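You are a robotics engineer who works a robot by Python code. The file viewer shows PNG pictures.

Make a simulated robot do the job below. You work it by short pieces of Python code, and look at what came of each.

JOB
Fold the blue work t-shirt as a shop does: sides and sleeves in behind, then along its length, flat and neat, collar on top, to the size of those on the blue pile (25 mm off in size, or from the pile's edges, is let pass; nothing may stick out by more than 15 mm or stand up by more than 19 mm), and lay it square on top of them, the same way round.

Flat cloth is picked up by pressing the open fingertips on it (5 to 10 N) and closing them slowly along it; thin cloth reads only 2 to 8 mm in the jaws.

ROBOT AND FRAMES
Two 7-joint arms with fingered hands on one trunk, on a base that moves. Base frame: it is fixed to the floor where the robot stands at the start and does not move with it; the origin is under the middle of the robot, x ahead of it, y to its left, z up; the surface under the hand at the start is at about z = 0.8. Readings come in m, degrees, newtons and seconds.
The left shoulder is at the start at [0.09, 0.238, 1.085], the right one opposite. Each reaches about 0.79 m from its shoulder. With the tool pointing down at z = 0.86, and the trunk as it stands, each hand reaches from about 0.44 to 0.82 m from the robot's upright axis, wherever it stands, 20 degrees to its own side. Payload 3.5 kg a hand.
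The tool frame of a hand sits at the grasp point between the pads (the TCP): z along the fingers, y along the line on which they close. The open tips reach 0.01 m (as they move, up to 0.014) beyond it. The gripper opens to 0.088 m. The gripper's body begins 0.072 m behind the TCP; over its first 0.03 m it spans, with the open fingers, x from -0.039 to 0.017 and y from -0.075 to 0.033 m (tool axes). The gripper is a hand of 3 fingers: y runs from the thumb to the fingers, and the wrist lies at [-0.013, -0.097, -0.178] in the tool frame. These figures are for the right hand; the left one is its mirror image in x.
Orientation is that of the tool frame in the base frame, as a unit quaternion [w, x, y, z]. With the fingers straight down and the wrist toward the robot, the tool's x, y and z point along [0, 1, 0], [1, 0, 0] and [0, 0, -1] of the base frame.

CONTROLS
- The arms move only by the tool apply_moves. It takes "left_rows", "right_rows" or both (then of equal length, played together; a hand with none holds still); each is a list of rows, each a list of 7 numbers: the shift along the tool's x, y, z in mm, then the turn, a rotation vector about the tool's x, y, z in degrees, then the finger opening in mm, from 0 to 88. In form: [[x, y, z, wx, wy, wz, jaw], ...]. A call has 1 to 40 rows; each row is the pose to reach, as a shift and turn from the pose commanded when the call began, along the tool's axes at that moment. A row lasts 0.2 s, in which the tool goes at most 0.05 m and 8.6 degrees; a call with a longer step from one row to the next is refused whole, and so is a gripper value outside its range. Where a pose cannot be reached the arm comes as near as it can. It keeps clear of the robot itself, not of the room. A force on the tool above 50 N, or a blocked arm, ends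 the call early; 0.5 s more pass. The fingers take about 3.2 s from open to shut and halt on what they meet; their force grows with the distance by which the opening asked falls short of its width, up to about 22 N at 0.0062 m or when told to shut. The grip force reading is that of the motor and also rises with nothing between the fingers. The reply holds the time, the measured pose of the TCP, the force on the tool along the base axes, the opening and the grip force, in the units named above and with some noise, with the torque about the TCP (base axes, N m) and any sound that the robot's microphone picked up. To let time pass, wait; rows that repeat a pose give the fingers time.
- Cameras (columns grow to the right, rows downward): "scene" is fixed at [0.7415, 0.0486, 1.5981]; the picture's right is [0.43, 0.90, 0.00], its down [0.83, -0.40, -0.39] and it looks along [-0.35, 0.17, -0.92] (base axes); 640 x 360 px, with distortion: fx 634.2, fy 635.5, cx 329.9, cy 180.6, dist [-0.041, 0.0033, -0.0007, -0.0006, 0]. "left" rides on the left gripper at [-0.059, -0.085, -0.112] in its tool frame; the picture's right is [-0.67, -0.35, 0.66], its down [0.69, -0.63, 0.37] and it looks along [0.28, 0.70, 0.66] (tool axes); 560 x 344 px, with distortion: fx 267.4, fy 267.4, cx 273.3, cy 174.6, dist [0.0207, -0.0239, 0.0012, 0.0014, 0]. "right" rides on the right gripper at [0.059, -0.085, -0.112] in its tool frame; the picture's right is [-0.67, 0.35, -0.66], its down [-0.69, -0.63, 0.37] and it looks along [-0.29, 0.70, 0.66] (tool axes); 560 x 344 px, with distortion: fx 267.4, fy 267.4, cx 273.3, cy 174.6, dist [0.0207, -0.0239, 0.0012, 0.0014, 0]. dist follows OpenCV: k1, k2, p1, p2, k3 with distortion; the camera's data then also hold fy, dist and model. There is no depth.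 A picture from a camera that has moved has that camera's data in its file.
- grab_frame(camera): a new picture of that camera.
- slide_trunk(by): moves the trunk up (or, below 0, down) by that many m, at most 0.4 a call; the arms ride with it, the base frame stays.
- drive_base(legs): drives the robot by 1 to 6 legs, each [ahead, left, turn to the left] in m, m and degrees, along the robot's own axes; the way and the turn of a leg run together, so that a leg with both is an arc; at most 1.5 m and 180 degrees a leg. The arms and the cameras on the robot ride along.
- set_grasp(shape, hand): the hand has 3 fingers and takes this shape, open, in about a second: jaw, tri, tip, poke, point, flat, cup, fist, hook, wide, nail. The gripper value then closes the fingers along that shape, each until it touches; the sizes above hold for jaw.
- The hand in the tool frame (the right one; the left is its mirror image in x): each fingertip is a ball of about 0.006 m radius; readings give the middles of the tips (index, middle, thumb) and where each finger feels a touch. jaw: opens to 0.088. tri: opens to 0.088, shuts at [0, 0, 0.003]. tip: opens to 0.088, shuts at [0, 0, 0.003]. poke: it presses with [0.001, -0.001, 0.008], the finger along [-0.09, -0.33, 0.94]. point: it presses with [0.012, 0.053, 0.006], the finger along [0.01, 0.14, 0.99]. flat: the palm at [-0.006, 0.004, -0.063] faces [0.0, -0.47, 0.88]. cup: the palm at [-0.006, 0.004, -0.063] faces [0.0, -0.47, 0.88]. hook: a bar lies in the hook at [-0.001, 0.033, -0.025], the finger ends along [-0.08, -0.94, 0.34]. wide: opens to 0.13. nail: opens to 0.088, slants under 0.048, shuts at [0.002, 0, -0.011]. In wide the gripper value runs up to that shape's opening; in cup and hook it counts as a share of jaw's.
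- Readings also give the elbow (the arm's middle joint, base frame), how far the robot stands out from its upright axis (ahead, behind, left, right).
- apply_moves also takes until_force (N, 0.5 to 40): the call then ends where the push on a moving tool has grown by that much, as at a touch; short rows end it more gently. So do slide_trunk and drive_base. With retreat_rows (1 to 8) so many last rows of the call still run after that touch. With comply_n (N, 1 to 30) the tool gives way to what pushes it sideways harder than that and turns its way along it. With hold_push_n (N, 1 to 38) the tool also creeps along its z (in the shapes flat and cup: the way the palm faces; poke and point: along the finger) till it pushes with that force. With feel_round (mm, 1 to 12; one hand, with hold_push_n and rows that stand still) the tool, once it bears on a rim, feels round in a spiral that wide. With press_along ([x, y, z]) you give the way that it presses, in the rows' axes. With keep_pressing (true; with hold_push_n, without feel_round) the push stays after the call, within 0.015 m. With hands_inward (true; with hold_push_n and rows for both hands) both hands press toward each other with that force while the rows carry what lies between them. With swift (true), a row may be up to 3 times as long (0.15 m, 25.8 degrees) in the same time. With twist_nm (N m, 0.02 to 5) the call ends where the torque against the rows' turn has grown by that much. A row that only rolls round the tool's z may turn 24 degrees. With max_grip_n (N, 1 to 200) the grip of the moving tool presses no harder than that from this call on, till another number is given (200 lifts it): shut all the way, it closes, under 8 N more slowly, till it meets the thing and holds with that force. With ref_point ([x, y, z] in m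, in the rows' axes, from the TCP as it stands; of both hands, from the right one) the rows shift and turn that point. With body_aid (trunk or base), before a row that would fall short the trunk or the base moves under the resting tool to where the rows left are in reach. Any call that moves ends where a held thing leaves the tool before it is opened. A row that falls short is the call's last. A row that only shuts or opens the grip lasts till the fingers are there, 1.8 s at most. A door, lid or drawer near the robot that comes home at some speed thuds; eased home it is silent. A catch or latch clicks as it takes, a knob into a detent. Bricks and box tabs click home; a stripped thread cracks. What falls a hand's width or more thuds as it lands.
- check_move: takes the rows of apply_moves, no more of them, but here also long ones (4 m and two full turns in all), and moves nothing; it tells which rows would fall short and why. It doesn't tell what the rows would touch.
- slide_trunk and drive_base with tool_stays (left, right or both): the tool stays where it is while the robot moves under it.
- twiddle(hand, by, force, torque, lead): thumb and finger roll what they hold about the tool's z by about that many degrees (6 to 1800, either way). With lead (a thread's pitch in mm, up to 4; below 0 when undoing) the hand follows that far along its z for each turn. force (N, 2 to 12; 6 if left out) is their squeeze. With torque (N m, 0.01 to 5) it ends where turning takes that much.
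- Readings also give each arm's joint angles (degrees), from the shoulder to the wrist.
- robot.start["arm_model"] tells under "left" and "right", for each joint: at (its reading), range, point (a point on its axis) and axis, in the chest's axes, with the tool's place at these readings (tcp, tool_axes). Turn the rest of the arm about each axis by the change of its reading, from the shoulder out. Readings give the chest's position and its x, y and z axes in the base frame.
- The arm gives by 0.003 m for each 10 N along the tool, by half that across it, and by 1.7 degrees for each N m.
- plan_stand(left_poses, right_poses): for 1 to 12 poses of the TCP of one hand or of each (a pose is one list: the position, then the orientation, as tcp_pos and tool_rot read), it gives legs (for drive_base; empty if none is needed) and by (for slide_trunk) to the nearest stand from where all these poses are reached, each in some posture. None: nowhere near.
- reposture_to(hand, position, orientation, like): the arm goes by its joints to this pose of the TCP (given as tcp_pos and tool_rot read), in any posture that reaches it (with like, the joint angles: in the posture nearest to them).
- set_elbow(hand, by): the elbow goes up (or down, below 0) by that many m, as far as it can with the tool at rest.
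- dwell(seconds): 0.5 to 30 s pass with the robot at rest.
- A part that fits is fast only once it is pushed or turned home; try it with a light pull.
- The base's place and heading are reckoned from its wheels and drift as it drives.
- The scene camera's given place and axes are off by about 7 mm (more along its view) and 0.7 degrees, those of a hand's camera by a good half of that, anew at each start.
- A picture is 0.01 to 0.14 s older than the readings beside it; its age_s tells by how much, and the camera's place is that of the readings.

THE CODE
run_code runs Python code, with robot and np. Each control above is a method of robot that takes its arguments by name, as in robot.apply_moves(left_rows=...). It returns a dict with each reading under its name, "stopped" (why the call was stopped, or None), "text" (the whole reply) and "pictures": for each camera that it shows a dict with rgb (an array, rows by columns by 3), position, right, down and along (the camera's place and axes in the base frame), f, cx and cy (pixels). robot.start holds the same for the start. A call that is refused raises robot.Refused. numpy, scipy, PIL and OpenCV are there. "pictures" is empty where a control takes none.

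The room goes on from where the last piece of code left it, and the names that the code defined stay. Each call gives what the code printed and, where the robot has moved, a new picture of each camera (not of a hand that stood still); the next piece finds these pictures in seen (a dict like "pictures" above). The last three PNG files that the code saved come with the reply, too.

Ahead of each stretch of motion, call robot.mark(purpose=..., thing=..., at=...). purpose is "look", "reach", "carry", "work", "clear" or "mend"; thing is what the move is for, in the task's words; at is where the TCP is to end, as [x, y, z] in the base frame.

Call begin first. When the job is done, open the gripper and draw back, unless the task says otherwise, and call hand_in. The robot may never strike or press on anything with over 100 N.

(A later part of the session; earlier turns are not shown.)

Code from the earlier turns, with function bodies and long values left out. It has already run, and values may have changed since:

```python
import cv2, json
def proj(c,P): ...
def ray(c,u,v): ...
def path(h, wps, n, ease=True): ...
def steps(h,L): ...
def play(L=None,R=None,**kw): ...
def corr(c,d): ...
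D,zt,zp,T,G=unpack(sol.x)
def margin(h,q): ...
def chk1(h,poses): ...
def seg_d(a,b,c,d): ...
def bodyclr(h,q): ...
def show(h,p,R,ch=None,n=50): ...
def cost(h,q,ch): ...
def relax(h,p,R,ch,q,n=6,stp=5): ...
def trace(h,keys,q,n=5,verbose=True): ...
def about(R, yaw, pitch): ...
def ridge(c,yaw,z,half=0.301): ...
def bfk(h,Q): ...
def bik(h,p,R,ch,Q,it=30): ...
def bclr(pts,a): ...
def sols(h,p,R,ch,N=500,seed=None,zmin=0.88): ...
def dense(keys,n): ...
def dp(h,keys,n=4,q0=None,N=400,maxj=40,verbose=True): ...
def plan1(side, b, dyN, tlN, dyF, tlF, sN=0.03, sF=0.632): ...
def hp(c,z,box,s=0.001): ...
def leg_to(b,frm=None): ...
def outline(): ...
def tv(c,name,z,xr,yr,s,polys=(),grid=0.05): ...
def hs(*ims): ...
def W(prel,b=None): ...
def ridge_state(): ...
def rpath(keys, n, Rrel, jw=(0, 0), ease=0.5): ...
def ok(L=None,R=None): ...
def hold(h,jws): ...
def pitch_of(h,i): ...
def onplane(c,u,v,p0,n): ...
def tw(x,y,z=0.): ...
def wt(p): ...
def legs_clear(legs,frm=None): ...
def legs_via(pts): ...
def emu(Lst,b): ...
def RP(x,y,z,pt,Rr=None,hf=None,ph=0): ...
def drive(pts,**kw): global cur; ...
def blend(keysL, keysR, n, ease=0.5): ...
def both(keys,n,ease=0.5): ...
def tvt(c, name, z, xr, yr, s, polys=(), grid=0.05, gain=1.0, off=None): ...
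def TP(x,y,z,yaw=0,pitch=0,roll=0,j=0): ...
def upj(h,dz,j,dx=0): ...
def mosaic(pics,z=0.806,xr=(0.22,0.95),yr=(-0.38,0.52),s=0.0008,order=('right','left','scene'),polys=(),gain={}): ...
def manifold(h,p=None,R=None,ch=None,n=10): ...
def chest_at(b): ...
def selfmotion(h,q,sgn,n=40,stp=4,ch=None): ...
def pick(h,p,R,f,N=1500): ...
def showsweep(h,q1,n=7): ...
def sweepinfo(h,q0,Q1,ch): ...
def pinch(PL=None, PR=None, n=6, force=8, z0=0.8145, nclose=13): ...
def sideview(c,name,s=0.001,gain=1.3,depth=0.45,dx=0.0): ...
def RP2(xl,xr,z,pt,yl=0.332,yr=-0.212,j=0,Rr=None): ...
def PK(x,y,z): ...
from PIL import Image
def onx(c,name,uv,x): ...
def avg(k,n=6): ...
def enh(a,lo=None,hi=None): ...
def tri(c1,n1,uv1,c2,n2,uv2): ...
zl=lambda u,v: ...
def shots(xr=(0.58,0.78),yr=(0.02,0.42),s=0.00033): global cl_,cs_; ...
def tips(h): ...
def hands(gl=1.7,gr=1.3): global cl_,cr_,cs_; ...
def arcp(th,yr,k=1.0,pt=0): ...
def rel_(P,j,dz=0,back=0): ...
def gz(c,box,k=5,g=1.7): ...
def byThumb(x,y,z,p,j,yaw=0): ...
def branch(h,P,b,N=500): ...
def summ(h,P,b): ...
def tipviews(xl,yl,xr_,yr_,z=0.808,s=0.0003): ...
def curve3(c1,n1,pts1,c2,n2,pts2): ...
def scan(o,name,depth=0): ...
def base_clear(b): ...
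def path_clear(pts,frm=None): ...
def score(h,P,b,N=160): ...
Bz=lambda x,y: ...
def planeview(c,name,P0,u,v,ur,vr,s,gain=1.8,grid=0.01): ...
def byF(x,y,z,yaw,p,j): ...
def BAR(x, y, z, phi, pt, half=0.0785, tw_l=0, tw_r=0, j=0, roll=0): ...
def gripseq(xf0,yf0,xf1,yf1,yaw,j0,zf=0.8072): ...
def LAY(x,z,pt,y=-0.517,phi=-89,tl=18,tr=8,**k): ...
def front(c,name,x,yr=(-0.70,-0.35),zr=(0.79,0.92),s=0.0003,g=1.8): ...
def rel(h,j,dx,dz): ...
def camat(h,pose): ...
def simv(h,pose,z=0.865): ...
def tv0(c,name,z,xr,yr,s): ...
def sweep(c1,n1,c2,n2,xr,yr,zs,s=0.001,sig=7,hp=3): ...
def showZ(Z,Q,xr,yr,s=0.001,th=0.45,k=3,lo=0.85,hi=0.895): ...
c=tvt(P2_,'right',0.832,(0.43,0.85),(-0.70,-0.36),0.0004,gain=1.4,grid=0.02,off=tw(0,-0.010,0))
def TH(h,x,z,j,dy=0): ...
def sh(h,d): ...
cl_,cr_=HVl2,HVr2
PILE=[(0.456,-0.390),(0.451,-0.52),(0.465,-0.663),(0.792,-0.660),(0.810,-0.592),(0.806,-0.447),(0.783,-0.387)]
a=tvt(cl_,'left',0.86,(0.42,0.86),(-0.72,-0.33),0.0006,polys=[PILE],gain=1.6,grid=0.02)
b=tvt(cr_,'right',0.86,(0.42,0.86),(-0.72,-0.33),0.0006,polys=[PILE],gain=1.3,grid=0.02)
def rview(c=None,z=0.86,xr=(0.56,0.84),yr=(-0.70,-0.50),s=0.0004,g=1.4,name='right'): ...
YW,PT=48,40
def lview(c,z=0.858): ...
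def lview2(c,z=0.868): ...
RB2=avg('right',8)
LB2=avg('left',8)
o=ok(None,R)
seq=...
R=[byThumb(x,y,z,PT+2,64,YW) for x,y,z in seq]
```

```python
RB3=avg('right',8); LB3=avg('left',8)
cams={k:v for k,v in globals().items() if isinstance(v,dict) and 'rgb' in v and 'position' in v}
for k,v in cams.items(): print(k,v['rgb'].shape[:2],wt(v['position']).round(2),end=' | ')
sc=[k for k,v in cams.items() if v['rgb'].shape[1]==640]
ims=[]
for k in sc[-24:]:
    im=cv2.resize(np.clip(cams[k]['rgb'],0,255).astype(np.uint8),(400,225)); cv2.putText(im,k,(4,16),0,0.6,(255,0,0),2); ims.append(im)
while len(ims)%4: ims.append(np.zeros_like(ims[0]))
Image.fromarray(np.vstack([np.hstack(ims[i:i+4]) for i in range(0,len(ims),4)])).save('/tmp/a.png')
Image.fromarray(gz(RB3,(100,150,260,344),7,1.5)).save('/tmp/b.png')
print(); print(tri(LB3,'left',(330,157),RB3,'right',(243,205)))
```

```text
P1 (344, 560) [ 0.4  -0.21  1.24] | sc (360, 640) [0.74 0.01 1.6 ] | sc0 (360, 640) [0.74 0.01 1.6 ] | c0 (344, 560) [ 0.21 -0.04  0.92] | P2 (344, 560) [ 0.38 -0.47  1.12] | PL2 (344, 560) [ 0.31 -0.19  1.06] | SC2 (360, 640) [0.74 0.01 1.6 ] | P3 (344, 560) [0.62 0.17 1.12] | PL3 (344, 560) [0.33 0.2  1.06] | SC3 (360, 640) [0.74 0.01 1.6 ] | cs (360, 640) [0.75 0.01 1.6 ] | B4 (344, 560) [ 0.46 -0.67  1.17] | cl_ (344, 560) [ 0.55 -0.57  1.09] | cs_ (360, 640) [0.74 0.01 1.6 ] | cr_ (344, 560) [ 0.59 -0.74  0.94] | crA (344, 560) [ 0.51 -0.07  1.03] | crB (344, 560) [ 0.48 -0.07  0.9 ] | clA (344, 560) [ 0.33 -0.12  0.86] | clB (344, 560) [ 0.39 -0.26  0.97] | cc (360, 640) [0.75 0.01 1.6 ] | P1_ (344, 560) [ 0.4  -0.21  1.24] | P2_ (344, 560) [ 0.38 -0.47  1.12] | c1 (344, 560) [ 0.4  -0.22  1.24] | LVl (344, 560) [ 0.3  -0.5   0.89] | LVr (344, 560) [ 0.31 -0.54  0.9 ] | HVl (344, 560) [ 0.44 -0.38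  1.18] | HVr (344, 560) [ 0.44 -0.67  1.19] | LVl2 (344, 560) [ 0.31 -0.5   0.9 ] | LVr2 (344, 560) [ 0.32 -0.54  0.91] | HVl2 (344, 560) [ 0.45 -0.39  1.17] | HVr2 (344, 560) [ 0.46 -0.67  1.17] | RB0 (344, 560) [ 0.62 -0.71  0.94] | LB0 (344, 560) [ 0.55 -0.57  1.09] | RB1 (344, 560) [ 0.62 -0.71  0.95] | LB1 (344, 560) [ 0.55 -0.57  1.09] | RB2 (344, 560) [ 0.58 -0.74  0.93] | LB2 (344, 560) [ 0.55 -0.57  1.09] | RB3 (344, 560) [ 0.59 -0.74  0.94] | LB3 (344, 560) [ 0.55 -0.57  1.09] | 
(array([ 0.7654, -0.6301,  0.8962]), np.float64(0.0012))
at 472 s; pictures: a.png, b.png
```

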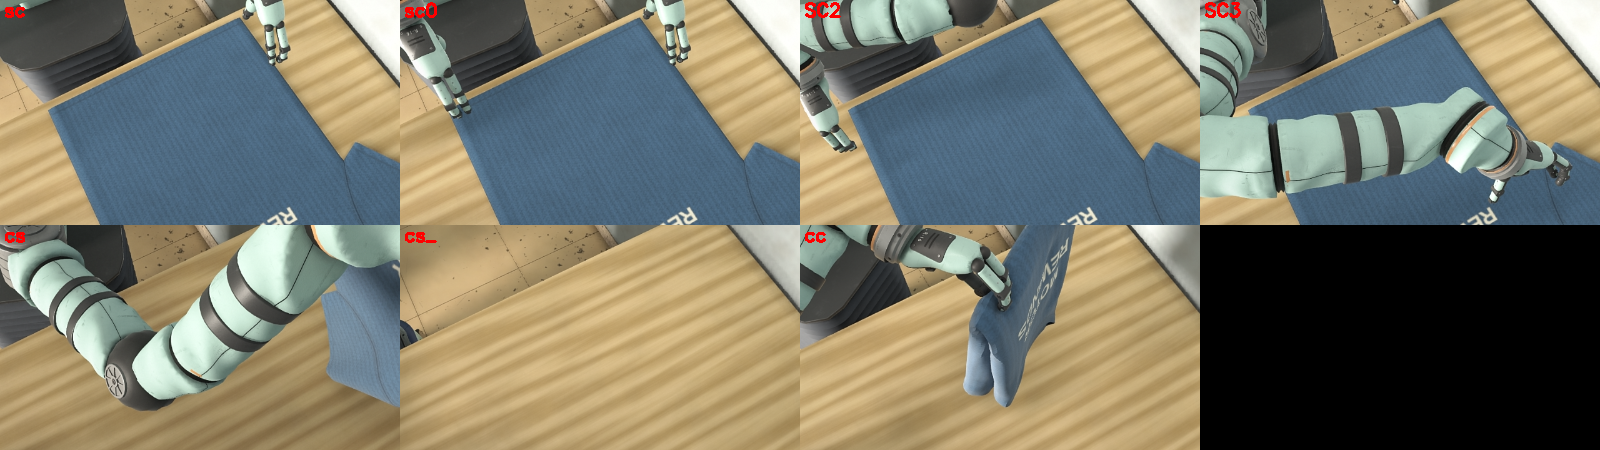

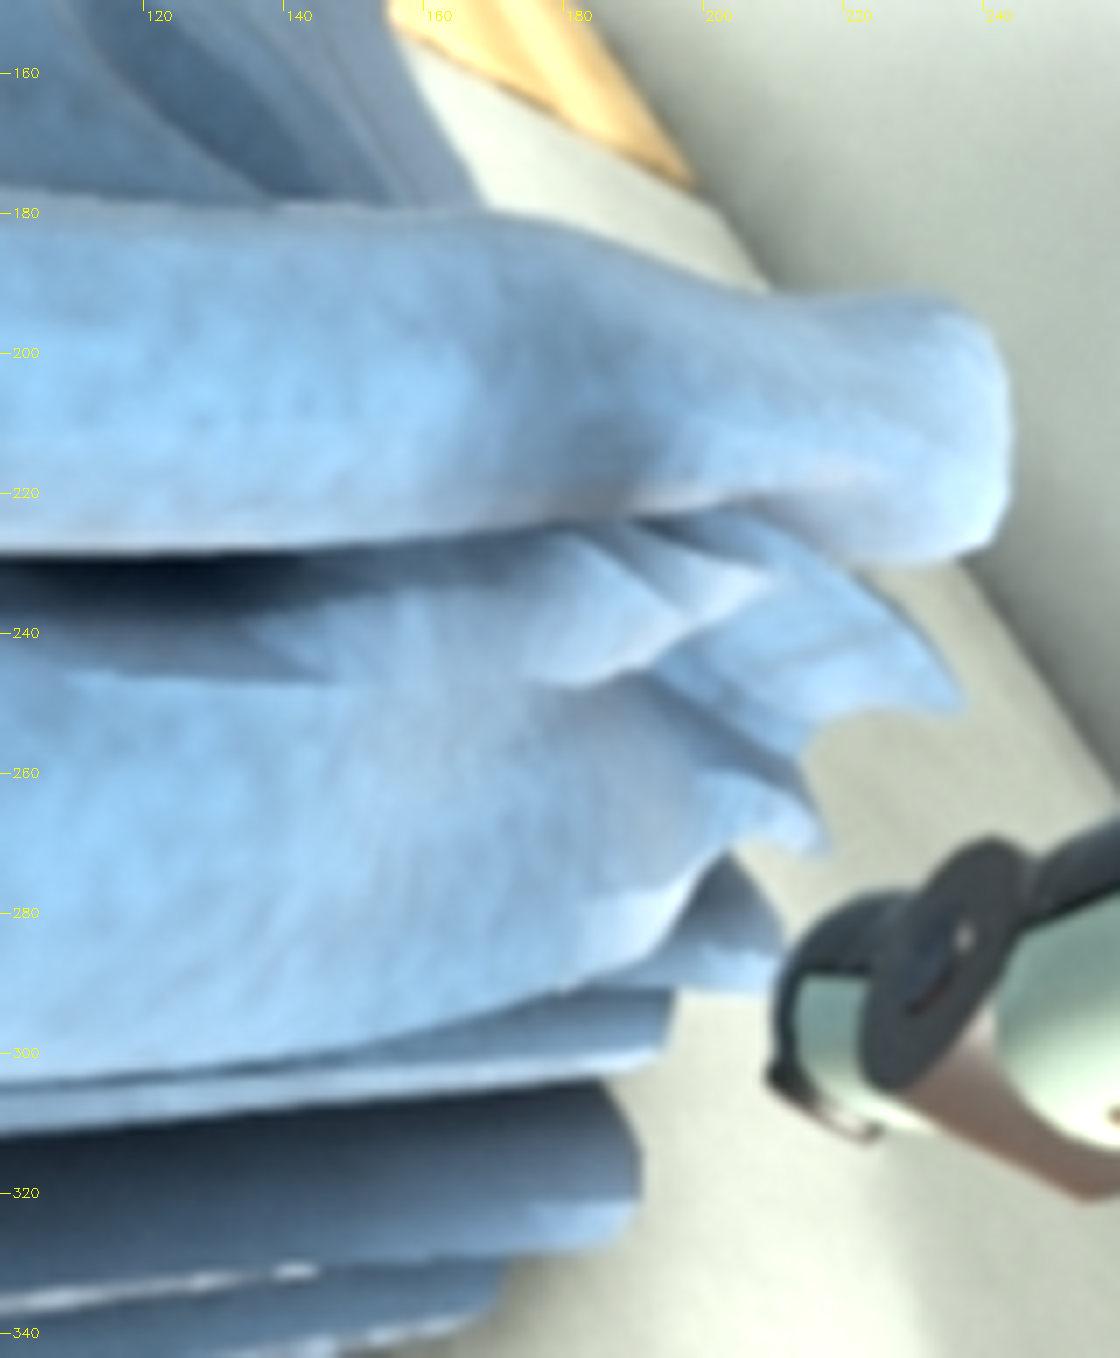

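```python
c=corr(sc,D['scene'])
def hit(c,uv,z):
    d=ray(c,*uv); return wt(c['position']+d*(z-c['position'][2])/d[2])
a,b=hit(c,(77,177),0.803),hit(c,(387,28),0.803); print(a,b,np.linalg.norm(a-b))
for uv in [(235,250),(216,270),(208,232),(210,288),(194,289),(182,247),(200,272)]:
    cc_=corr(RB3,D['right']); d=ray(cc_,*uv); o=wt(cc_['position']); d=wt(d)
    print(uv,[ (o+d*(y-o[1])/d[1]).round(3).tolist() for y in (-0.66,-0.645,-0.63)])
for yaw in (0,15,30):
  for pt in (-10,0,10):
    R=path('right',[TP(0.74,-0.65,0.96,25,20,0,60),TP(0.785,-0.605,0.90,yaw,pt,0,60),TP(0.785,-0.605,0.855,yaw,pt,0,60),TP(0.755,-0.58,0.842,yaw,pt,0,60)],24); print(yaw,pt,ok(None,R))
```

```text
Traceback (most recent call last):
  File "code208", line 1, in <module>
    c=corr(sc,D['scene'])
  File "code12", line 3, in corr
    c=dict(c); M=Rof(c); c['position']=c['position']+np.array(d[:3])@M
ValueError: dictionary update sequence element #1 has length 3; 2 is required
at 472 s; pictures: none, as the robot has not moved
```

```python
c=corr(cams['sc'],D['scene'])
def hit_(c,uv,z):
    d=ray(c,*uv); return wt(c['position']+d*(z-c['position'][2])/d[2])
a,b=hit_(c,(77,177),0.803),hit_(c,(387,28),0.803); print(a,b,np.linalg.norm(a-b))
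for uv in [(235,250),(216,270),(208,232),(210,288),(194,289),(182,247),(200,272)]:
    cc_=corr(RB3,D['right']); d=ray(cc_,*uv); o=wt(cc_['position']); d=wt(d)
    print(uv,[ (o+d*(y-o[1])/d[1]).round(3).tolist() for y in (-0.66,-0.645,-0.63)])
for yaw in (0,15,30):
  for pt in (-10,0,10):
    R=path('right',[TP(0.74,-0.65,0.96,25,20,0,60),TP(0.785,-0.605,0.90,yaw,pt,0,60),TP(0.785,-0.605,0.855,yaw,pt,0,60),TP(0.755,-0.58,0.842,yaw,pt,0,60)],24); print(yaw,pt,ok(None,R))
```

```text
[ 0.28340202 -0.1145284   0.803     ] [0.28370257 0.38568722 0.803     ] 0.5002157098180522
(235, 250) [[0.75, -0.66, 0.879], [0.781, -0.645, 0.867], [0.813, -0.63, 0.856]]
(216, 270) [[0.752, -0.66, 0.86], [0.784, -0.645, 0.845], [0.816, -0.63, 0.83]]
(208, 232) [[0.712, -0.66, 0.886], [0.736, -0.645, 0.876], [0.76, -0.63, 0.866]]
(210, 288) [[0.766, -0.66, 0.843], [0.801, -0.645, 0.825], [0.836, -0.63, 0.806]]
(194, 289) [[0.75, -0.66, 0.842], [0.781, -0.645, 0.823], [0.813, -0.63, 0.805]]
(182, 247) [[0.706, -0.66, 0.873], [0.728, -0.645, 0.86], [0.75, -0.63, 0.848]]
(200, 272) [[0.739, -0.66, 0.857], [0.768, -0.645, 0.842], [0.797, -0.63, 0.826]]
0 -10 right(row 16: the arm is stretched; short by 0.01 m and 4.0 degrees; the last po
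0 0 right(row 17: the arm is stretched; short by 0.003 m and 1.0 degrees; the last p
0 10 right(row 19: the arm would meet the other arm; short by 0.006 m and 1.0 degrees
15 -10 right(row 16: the arm is stretched; short by 0.013 m and 4.0 degrees; the last p
15 0 right(row 17: the arm is stretched; short by 0.007 m and 1.0 degrees; the last p
15 10 OK
30 -10 right(row 15: the arm is stretched; short by 0.005 m and 1.0 degrees; the last p
30 0 right(row 17: the arm is stretched; short by 0.015 m and 3.0 degrees; the last p
30 10 right(row 18: the arm is stretched; short by 0.004 m and 0.0 degrees; another po
at 472 s; pictures: scene
```

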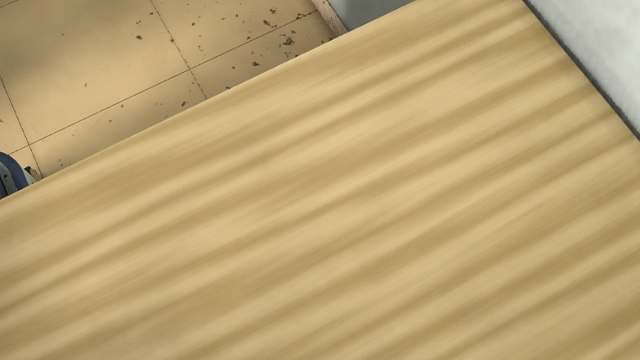

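```python
B=TP(0.738,-0.695,0.925,45,28,0,12)
A=TP(0.752,-0.606,0.905,-25,24,0,10); A2=TP(0.752,-0.606,0.863,-25,24,0,10)
L=path('left',[TP(0.725,-0.59,0.935,-25,20,0,10),A,A2],13); R=path('right',[B],9); R+=[R[-1]]*4
ext=[TP(0.722,-0.56,0.863,-25,24,0,10)]
print(ok(L+ext,R+[R[-1]]),steps('left',L))
```

```text
OK (np.float64(0.017552948865314937), np.float64(1.9945758983695019))
at 472 s; pictures: scene
```

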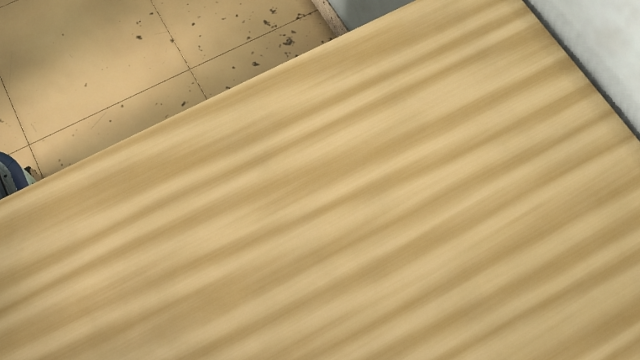

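```python
robot.mark(purpose='mend',thing='blue work t-shirt',at=[float(v) for v in A2[0]])
r=play(L,R); hands(1.6,1.3); RB4=cr_
print(wt(cr_['position']))
Image.fromarray(np.hstack([gz(RB3,(100,130,300,344),4,1.5),gz(RB4,(100,130,300,344),4,1.5)])).save('/tmp/b.png')
```

```text
t 474.7 stopped None
left [0.7858, -0.5623, 0.8622] F [-2.4, 0.0, 3.2] w 0.0085 g 0.1 J [83.7, 3.3, -36.0, 33.9, 34.9, -37.8, 31.6] elb [0.387, -0.349, 1.001]
right [0.7766, -0.6528, 0.9249] F [1.9, -0.1, -0.1] w 0.0116 g 0.1 J [65.2, 28.1, -1.8, 59.3, 87.1, -70.6, -22.4] elb [0.397, -0.822, 0.956]
  | left joints allow a turn about the tool's z of: [0.0, -30.0]
  | right joints allow a turn about the tool's z of: [140.0, -30.0]
  | robot x, y, heading: [0.0278, -0.5289, 3.6]
  | chest position: [0.0648, -0.524, 1.0902]
  | stops so far: 1
[ 0.60759314 -0.74584571  0.9845    ]
at 475 s; pictures: scene, right, left, a.png, b.png
```

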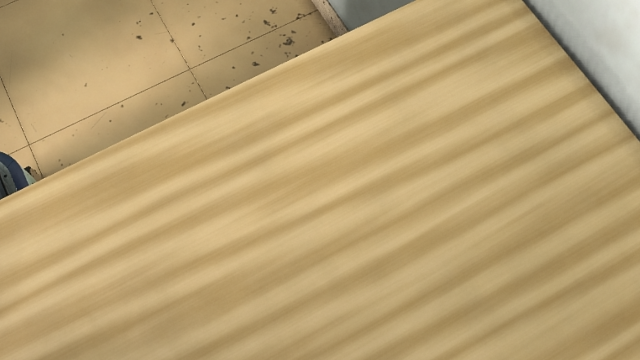

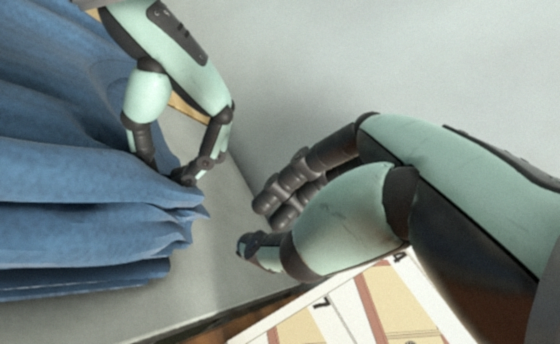

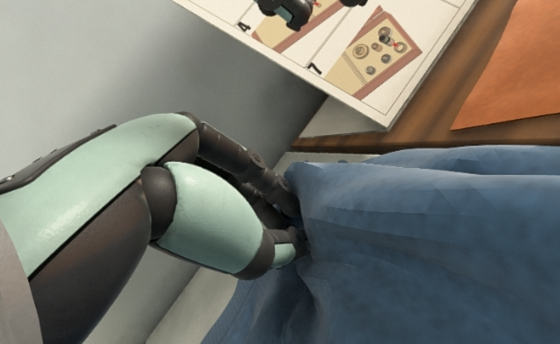

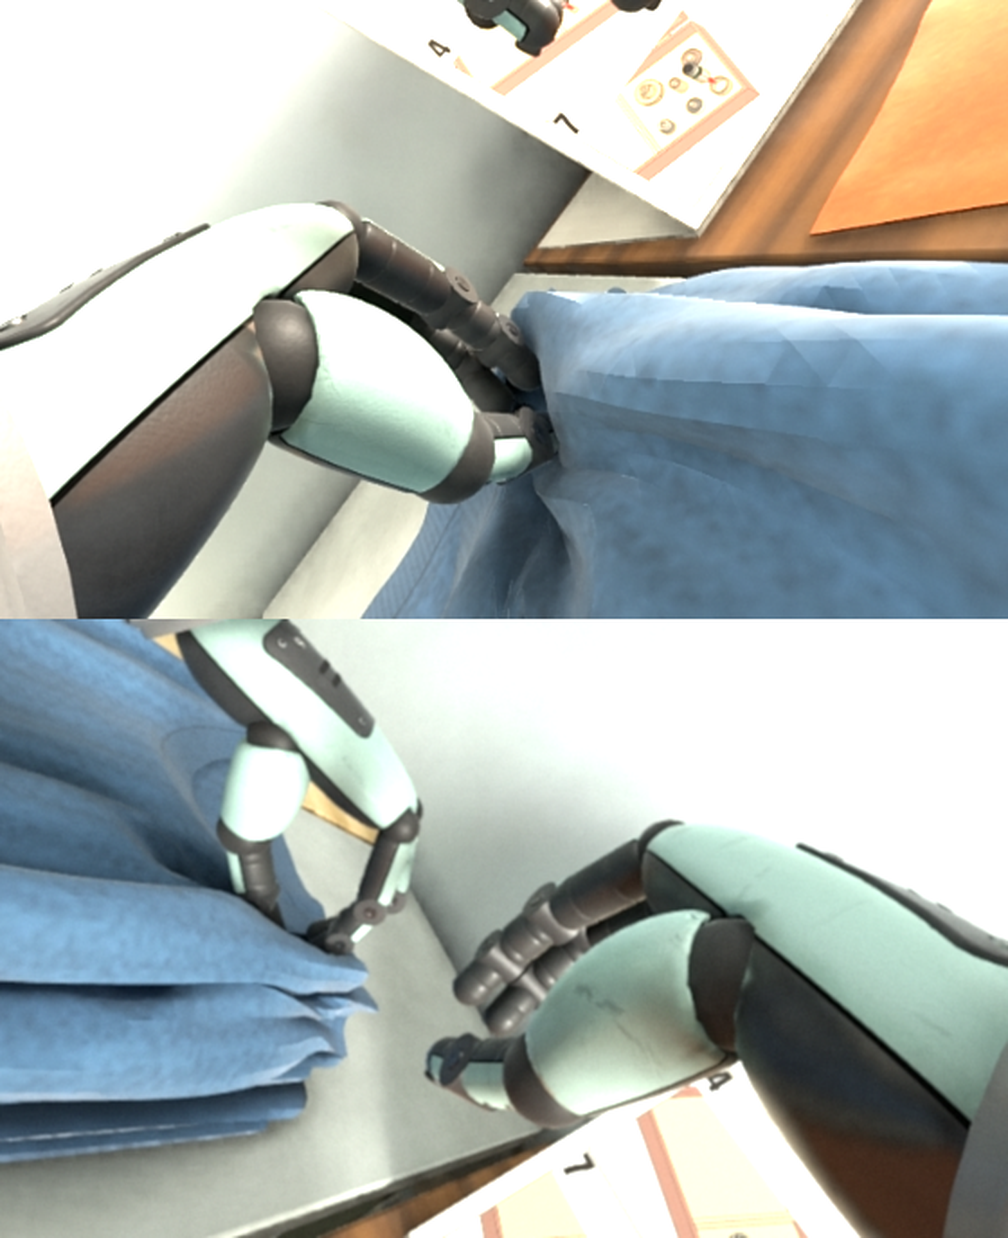

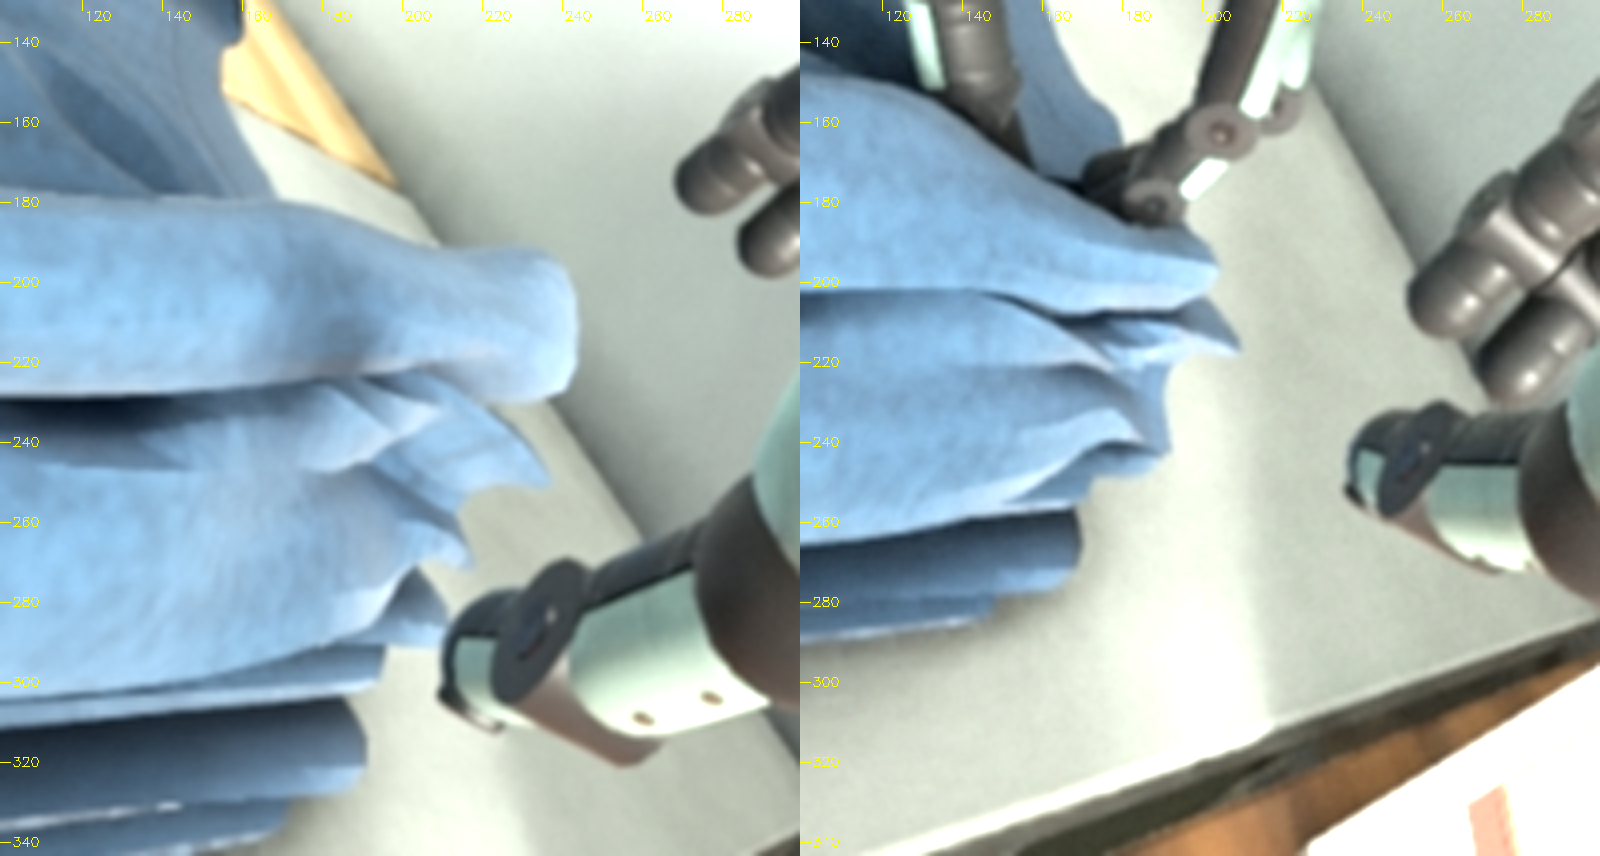

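```python
A3=TP(0.728,-0.560,0.862,-25,24,0,10)
robot.mark(purpose='mend',thing='blue work t-shirt',at=[float(v) for v in A3[0]])
L=path('left',[TP(0.746,-0.586,0.862,-25,24,0,10),A3],10)
r=play(L,None); hands(1.6,1.3); RB5=cr_
Image.fromarray(np.hstack([gz(RB5,(20,90,260,300),4,1.5)])).save('/tmp/b.png')
Image.fromarray(np.hstack([tvt(c,'right',0.855,(0.62,0.84),(-0.70,-0.52),0.0003,polys=[PILE],gain=1.5,grid=0.02) for c in (RB4,RB5)])).save('/tmp/c.png')
```

```text
t 477.3 stopped None
left [0.7584, -0.5173, 0.8617] F [-3.1, -2.6, 3.4] w 0.0085 g 0.1 J [72.3, 13.2, -35.8, 59.2, 35.3, -50.1, 38.4] elb [0.375, -0.282, 0.955]
right [0.7768, -0.6526, 0.9249] F [1.9, 0.0, -0.1] w 0.0116 g 0.1 J [65.3, 28.1, -1.8, 59.4, 87.1, -70.6, -22.3] elb [0.397, -0.822, 0.956]
  | left joints allow a turn about the tool's z of: [50.0, -70.0]
  | robot x, y, heading: [0.0278, -0.5289, 3.6]
  | chest position: [0.0652, -0.5238, 1.0898]
  | stops so far: 1
at 477 s; pictures: scene, left, a.png, b.png, c.png
```

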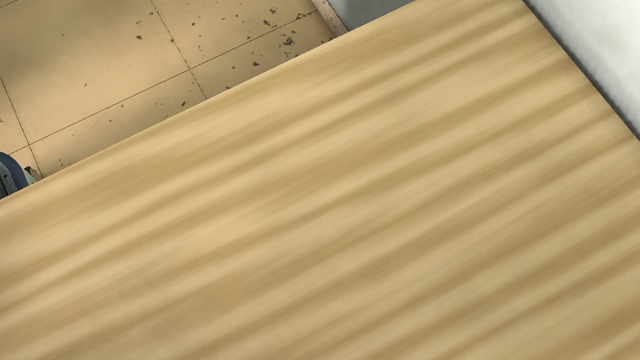

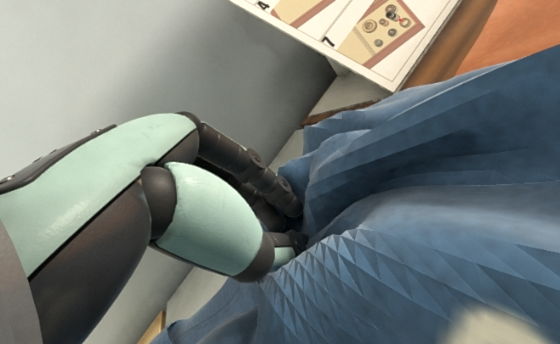

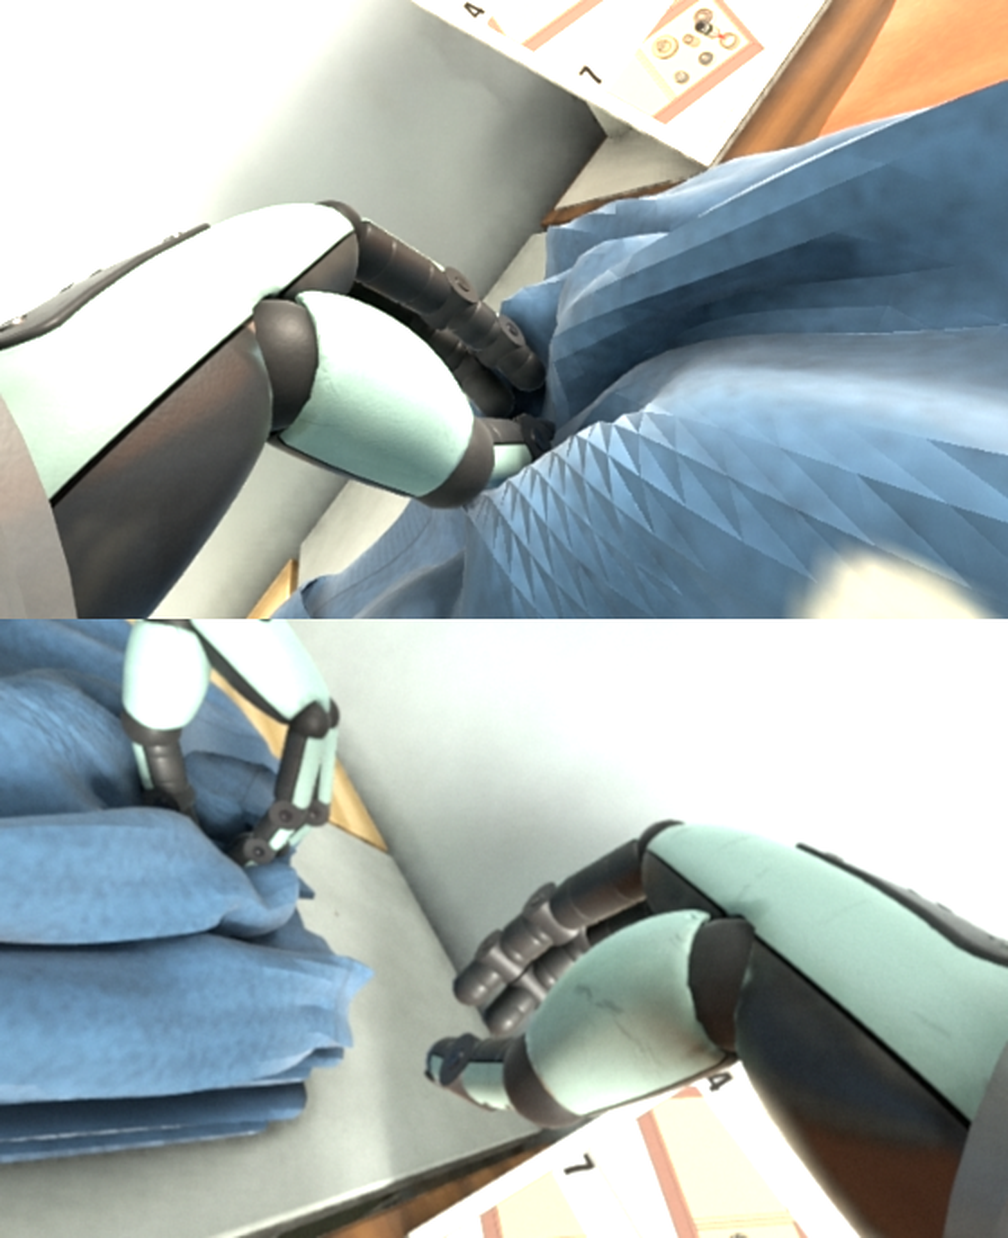

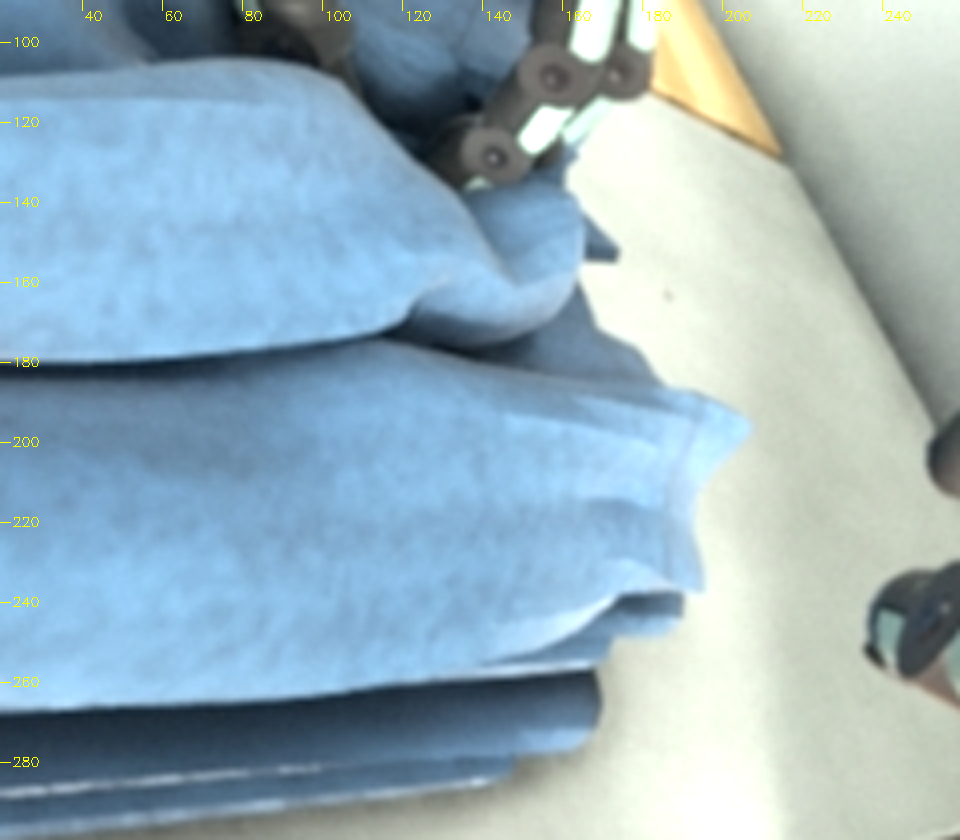

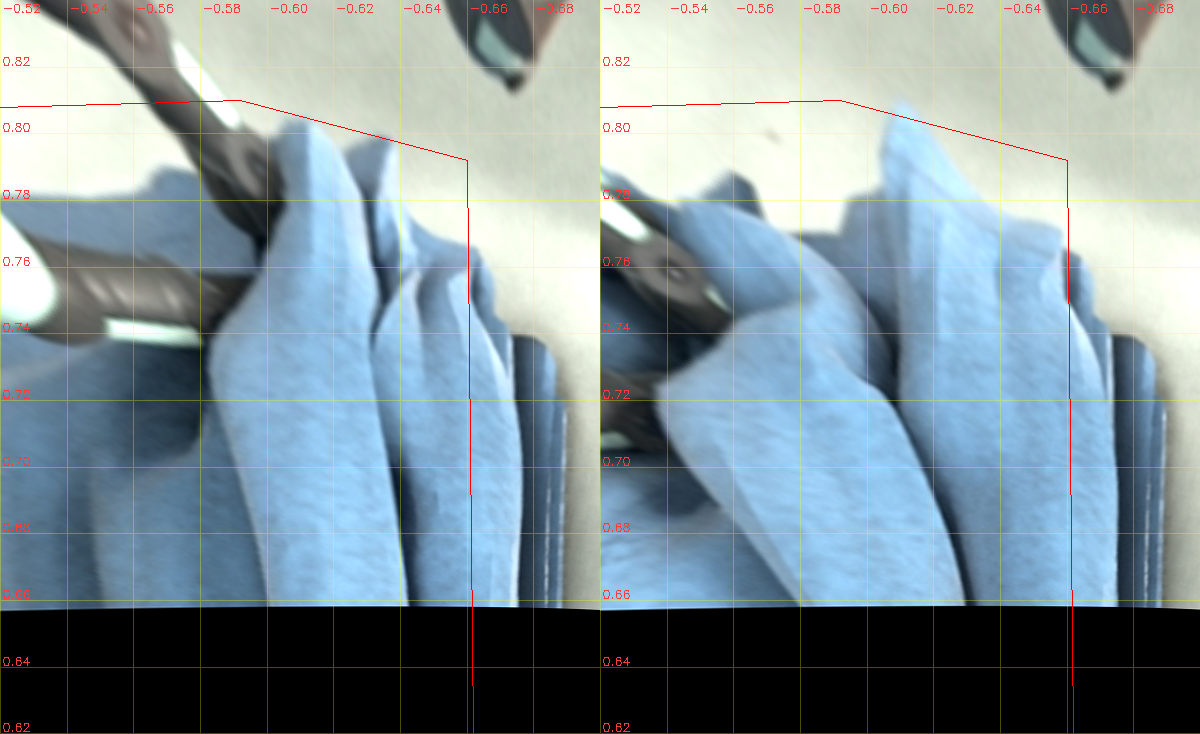

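```python
LB5=avg('left',8); RB5=avg('right',8)
def epi(c1,n1,uv,c2,n2,im,box,k,zs=np.arange(0.84,0.901,0.01)):
    a=corr(c1,D[n1]); b=corr(c2,D[n2]); d=ray(a,*uv)
    X=a['position']+d*((zs-a['position'][2])/d[2])[:,None]; q=proj(b,X)
    for z,p in zip(zs,q):
        u=(int((p[0]-box[0]+0.5)*k),int((p[1]-box[1]+0.5)*k)); cv2.circle(im,u,3,(255,0,0),-1); cv2.putText(im,'%d'%round(z*1000%100),(u[0]+3,u[1]-3),0,0.4,(255,0,0),1)
box=(230,80,420,260); im=gz(LB5,box,6,2.2)
for uv in [(207,197),(180,178),(195,236),(174,154)]: epi(RB5,'right',uv,LB5,'left',im,box,6)
Image.fromarray(im).save('/tmp/a.png')
Image.fromarray(gz(RB5,(100,100,230,270),7,1.7)).save('/tmp/b.png')
```

```text
at 477 s; pictures: a.png, b.png
```

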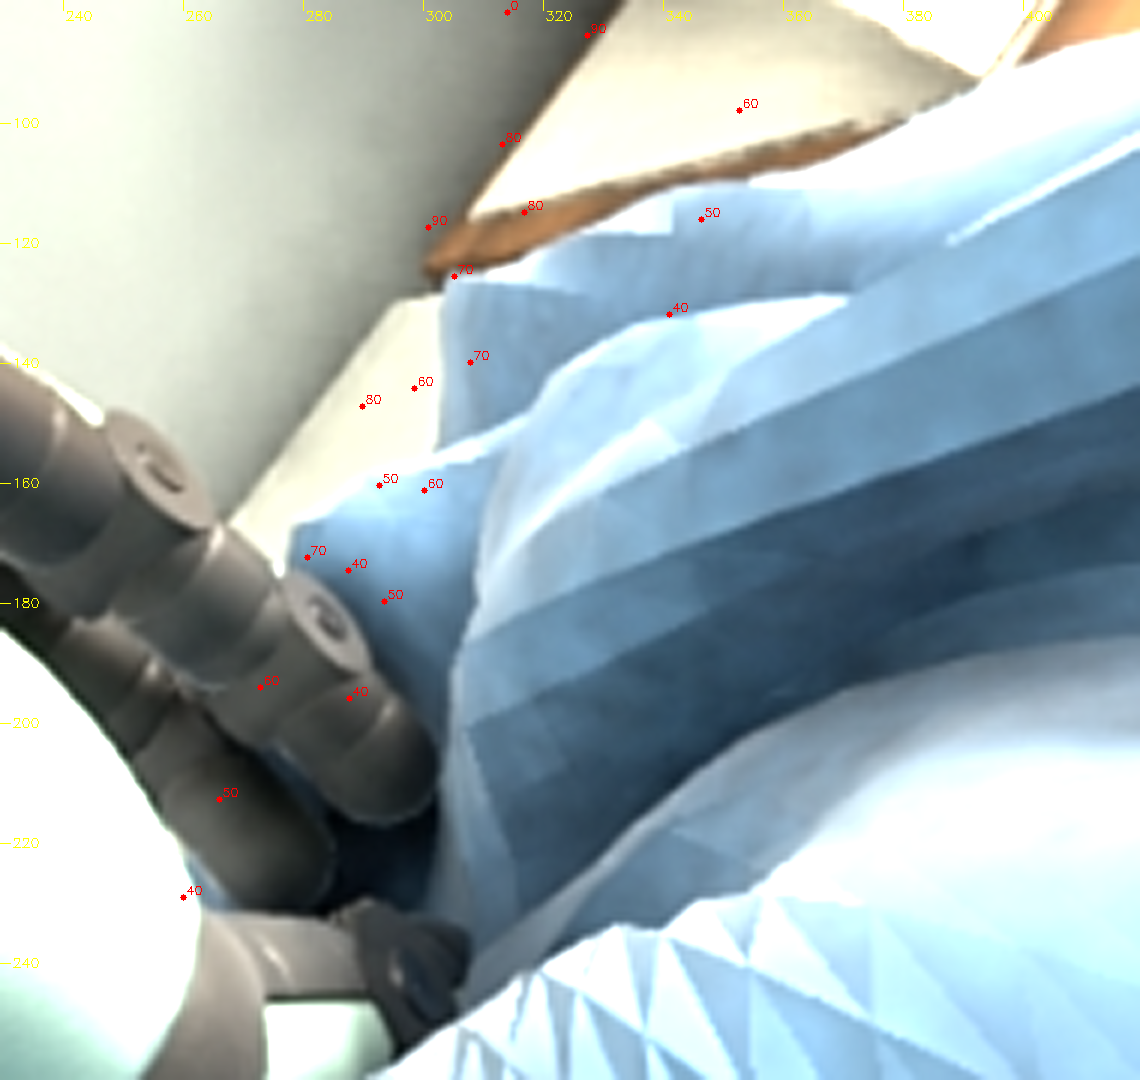

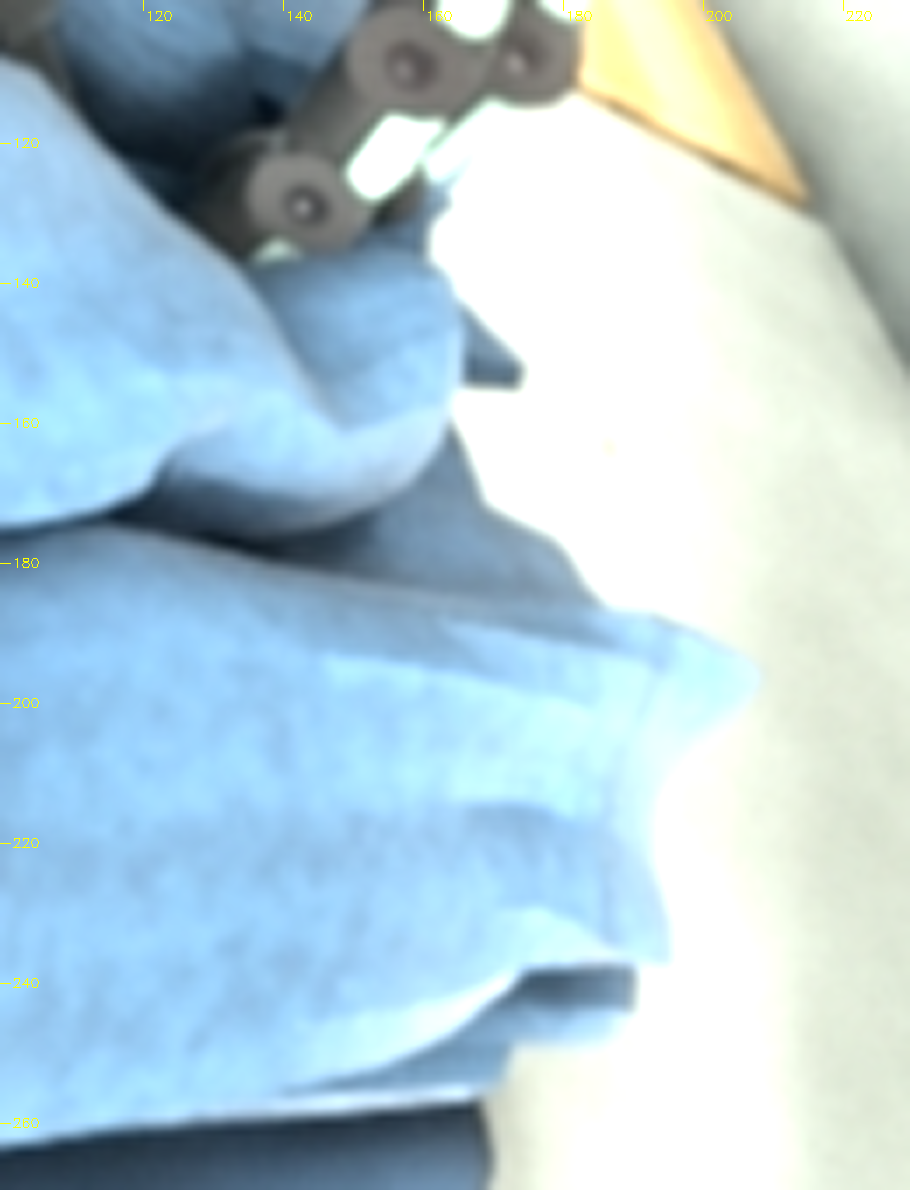

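```python
A1=TP(0.695,-0.525,0.975,-32,6,0,10)
robot.mark(purpose='look',thing='blue work t-shirt',at=[float(v) for v in A1[0]])
L=path('left',[TP(0.731,-0.558,0.885,-25,22,0,10),TP(0.722,-0.548,0.925,-27,16,0,10),A1],10); o=ok(L,None); print(o)
if o=='OK': r=play(L,None)
LB6=avg('left',8); RB6=avg('right',8); cl_,cr_=LB6,RB6; print(wt(cl_['position']))
Image.fromarray(gz(LB6,(270,80,470,280),5,2.0)).save('/tmp/a.png')
Image.fromarray(gz(RB6,(40,60,240,280),5,1.6)).save('/tmp/b.png')
Image.fromarray(np.hstack([tvt(LB6,'left',0.852,(0.66,0.84),(-0.70,-0.50),0.0003,polys=[PILE],gain=2.0,grid=0.02),tvt(RB6,'right',0.852,(0.66,0.84),(-0.70,-0.50),0.0003,polys=[PILE],gain=1.6,grid=0.02)])).save('/tmp/c.png')
```

```text
OK
t 479.8 stopped None
left [0.7231, -0.4842, 0.9744] F [-2.3, -0.5, 3.7] w 0.0082 g 0.1 J [85.4, 18.7, -28.0, 61.5, 69.3, -88.3, 35.1] elb [0.402, -0.271, 1.031]
right [0.7767, -0.6524, 0.9249] F [2.2, -0.3, -0.2] w 0.0116 g 0.0 J [65.2, 28.1, -1.8, 59.6, 87.1, -70.7, -22.2] elb [0.397, -0.822, 0.955]
  | left joints allow a turn about the tool's z of: [40.0, -80.0]
  | robot x, y, heading: [0.0277, -0.5289, 3.6]
  | chest position: [0.0653, -0.5237, 1.0898]
  | stops so far: 1
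[ 0.5811056  -0.52438788  1.0765    ]
at 480 s; pictures: scene, left, a.png, b.png, c.png
```

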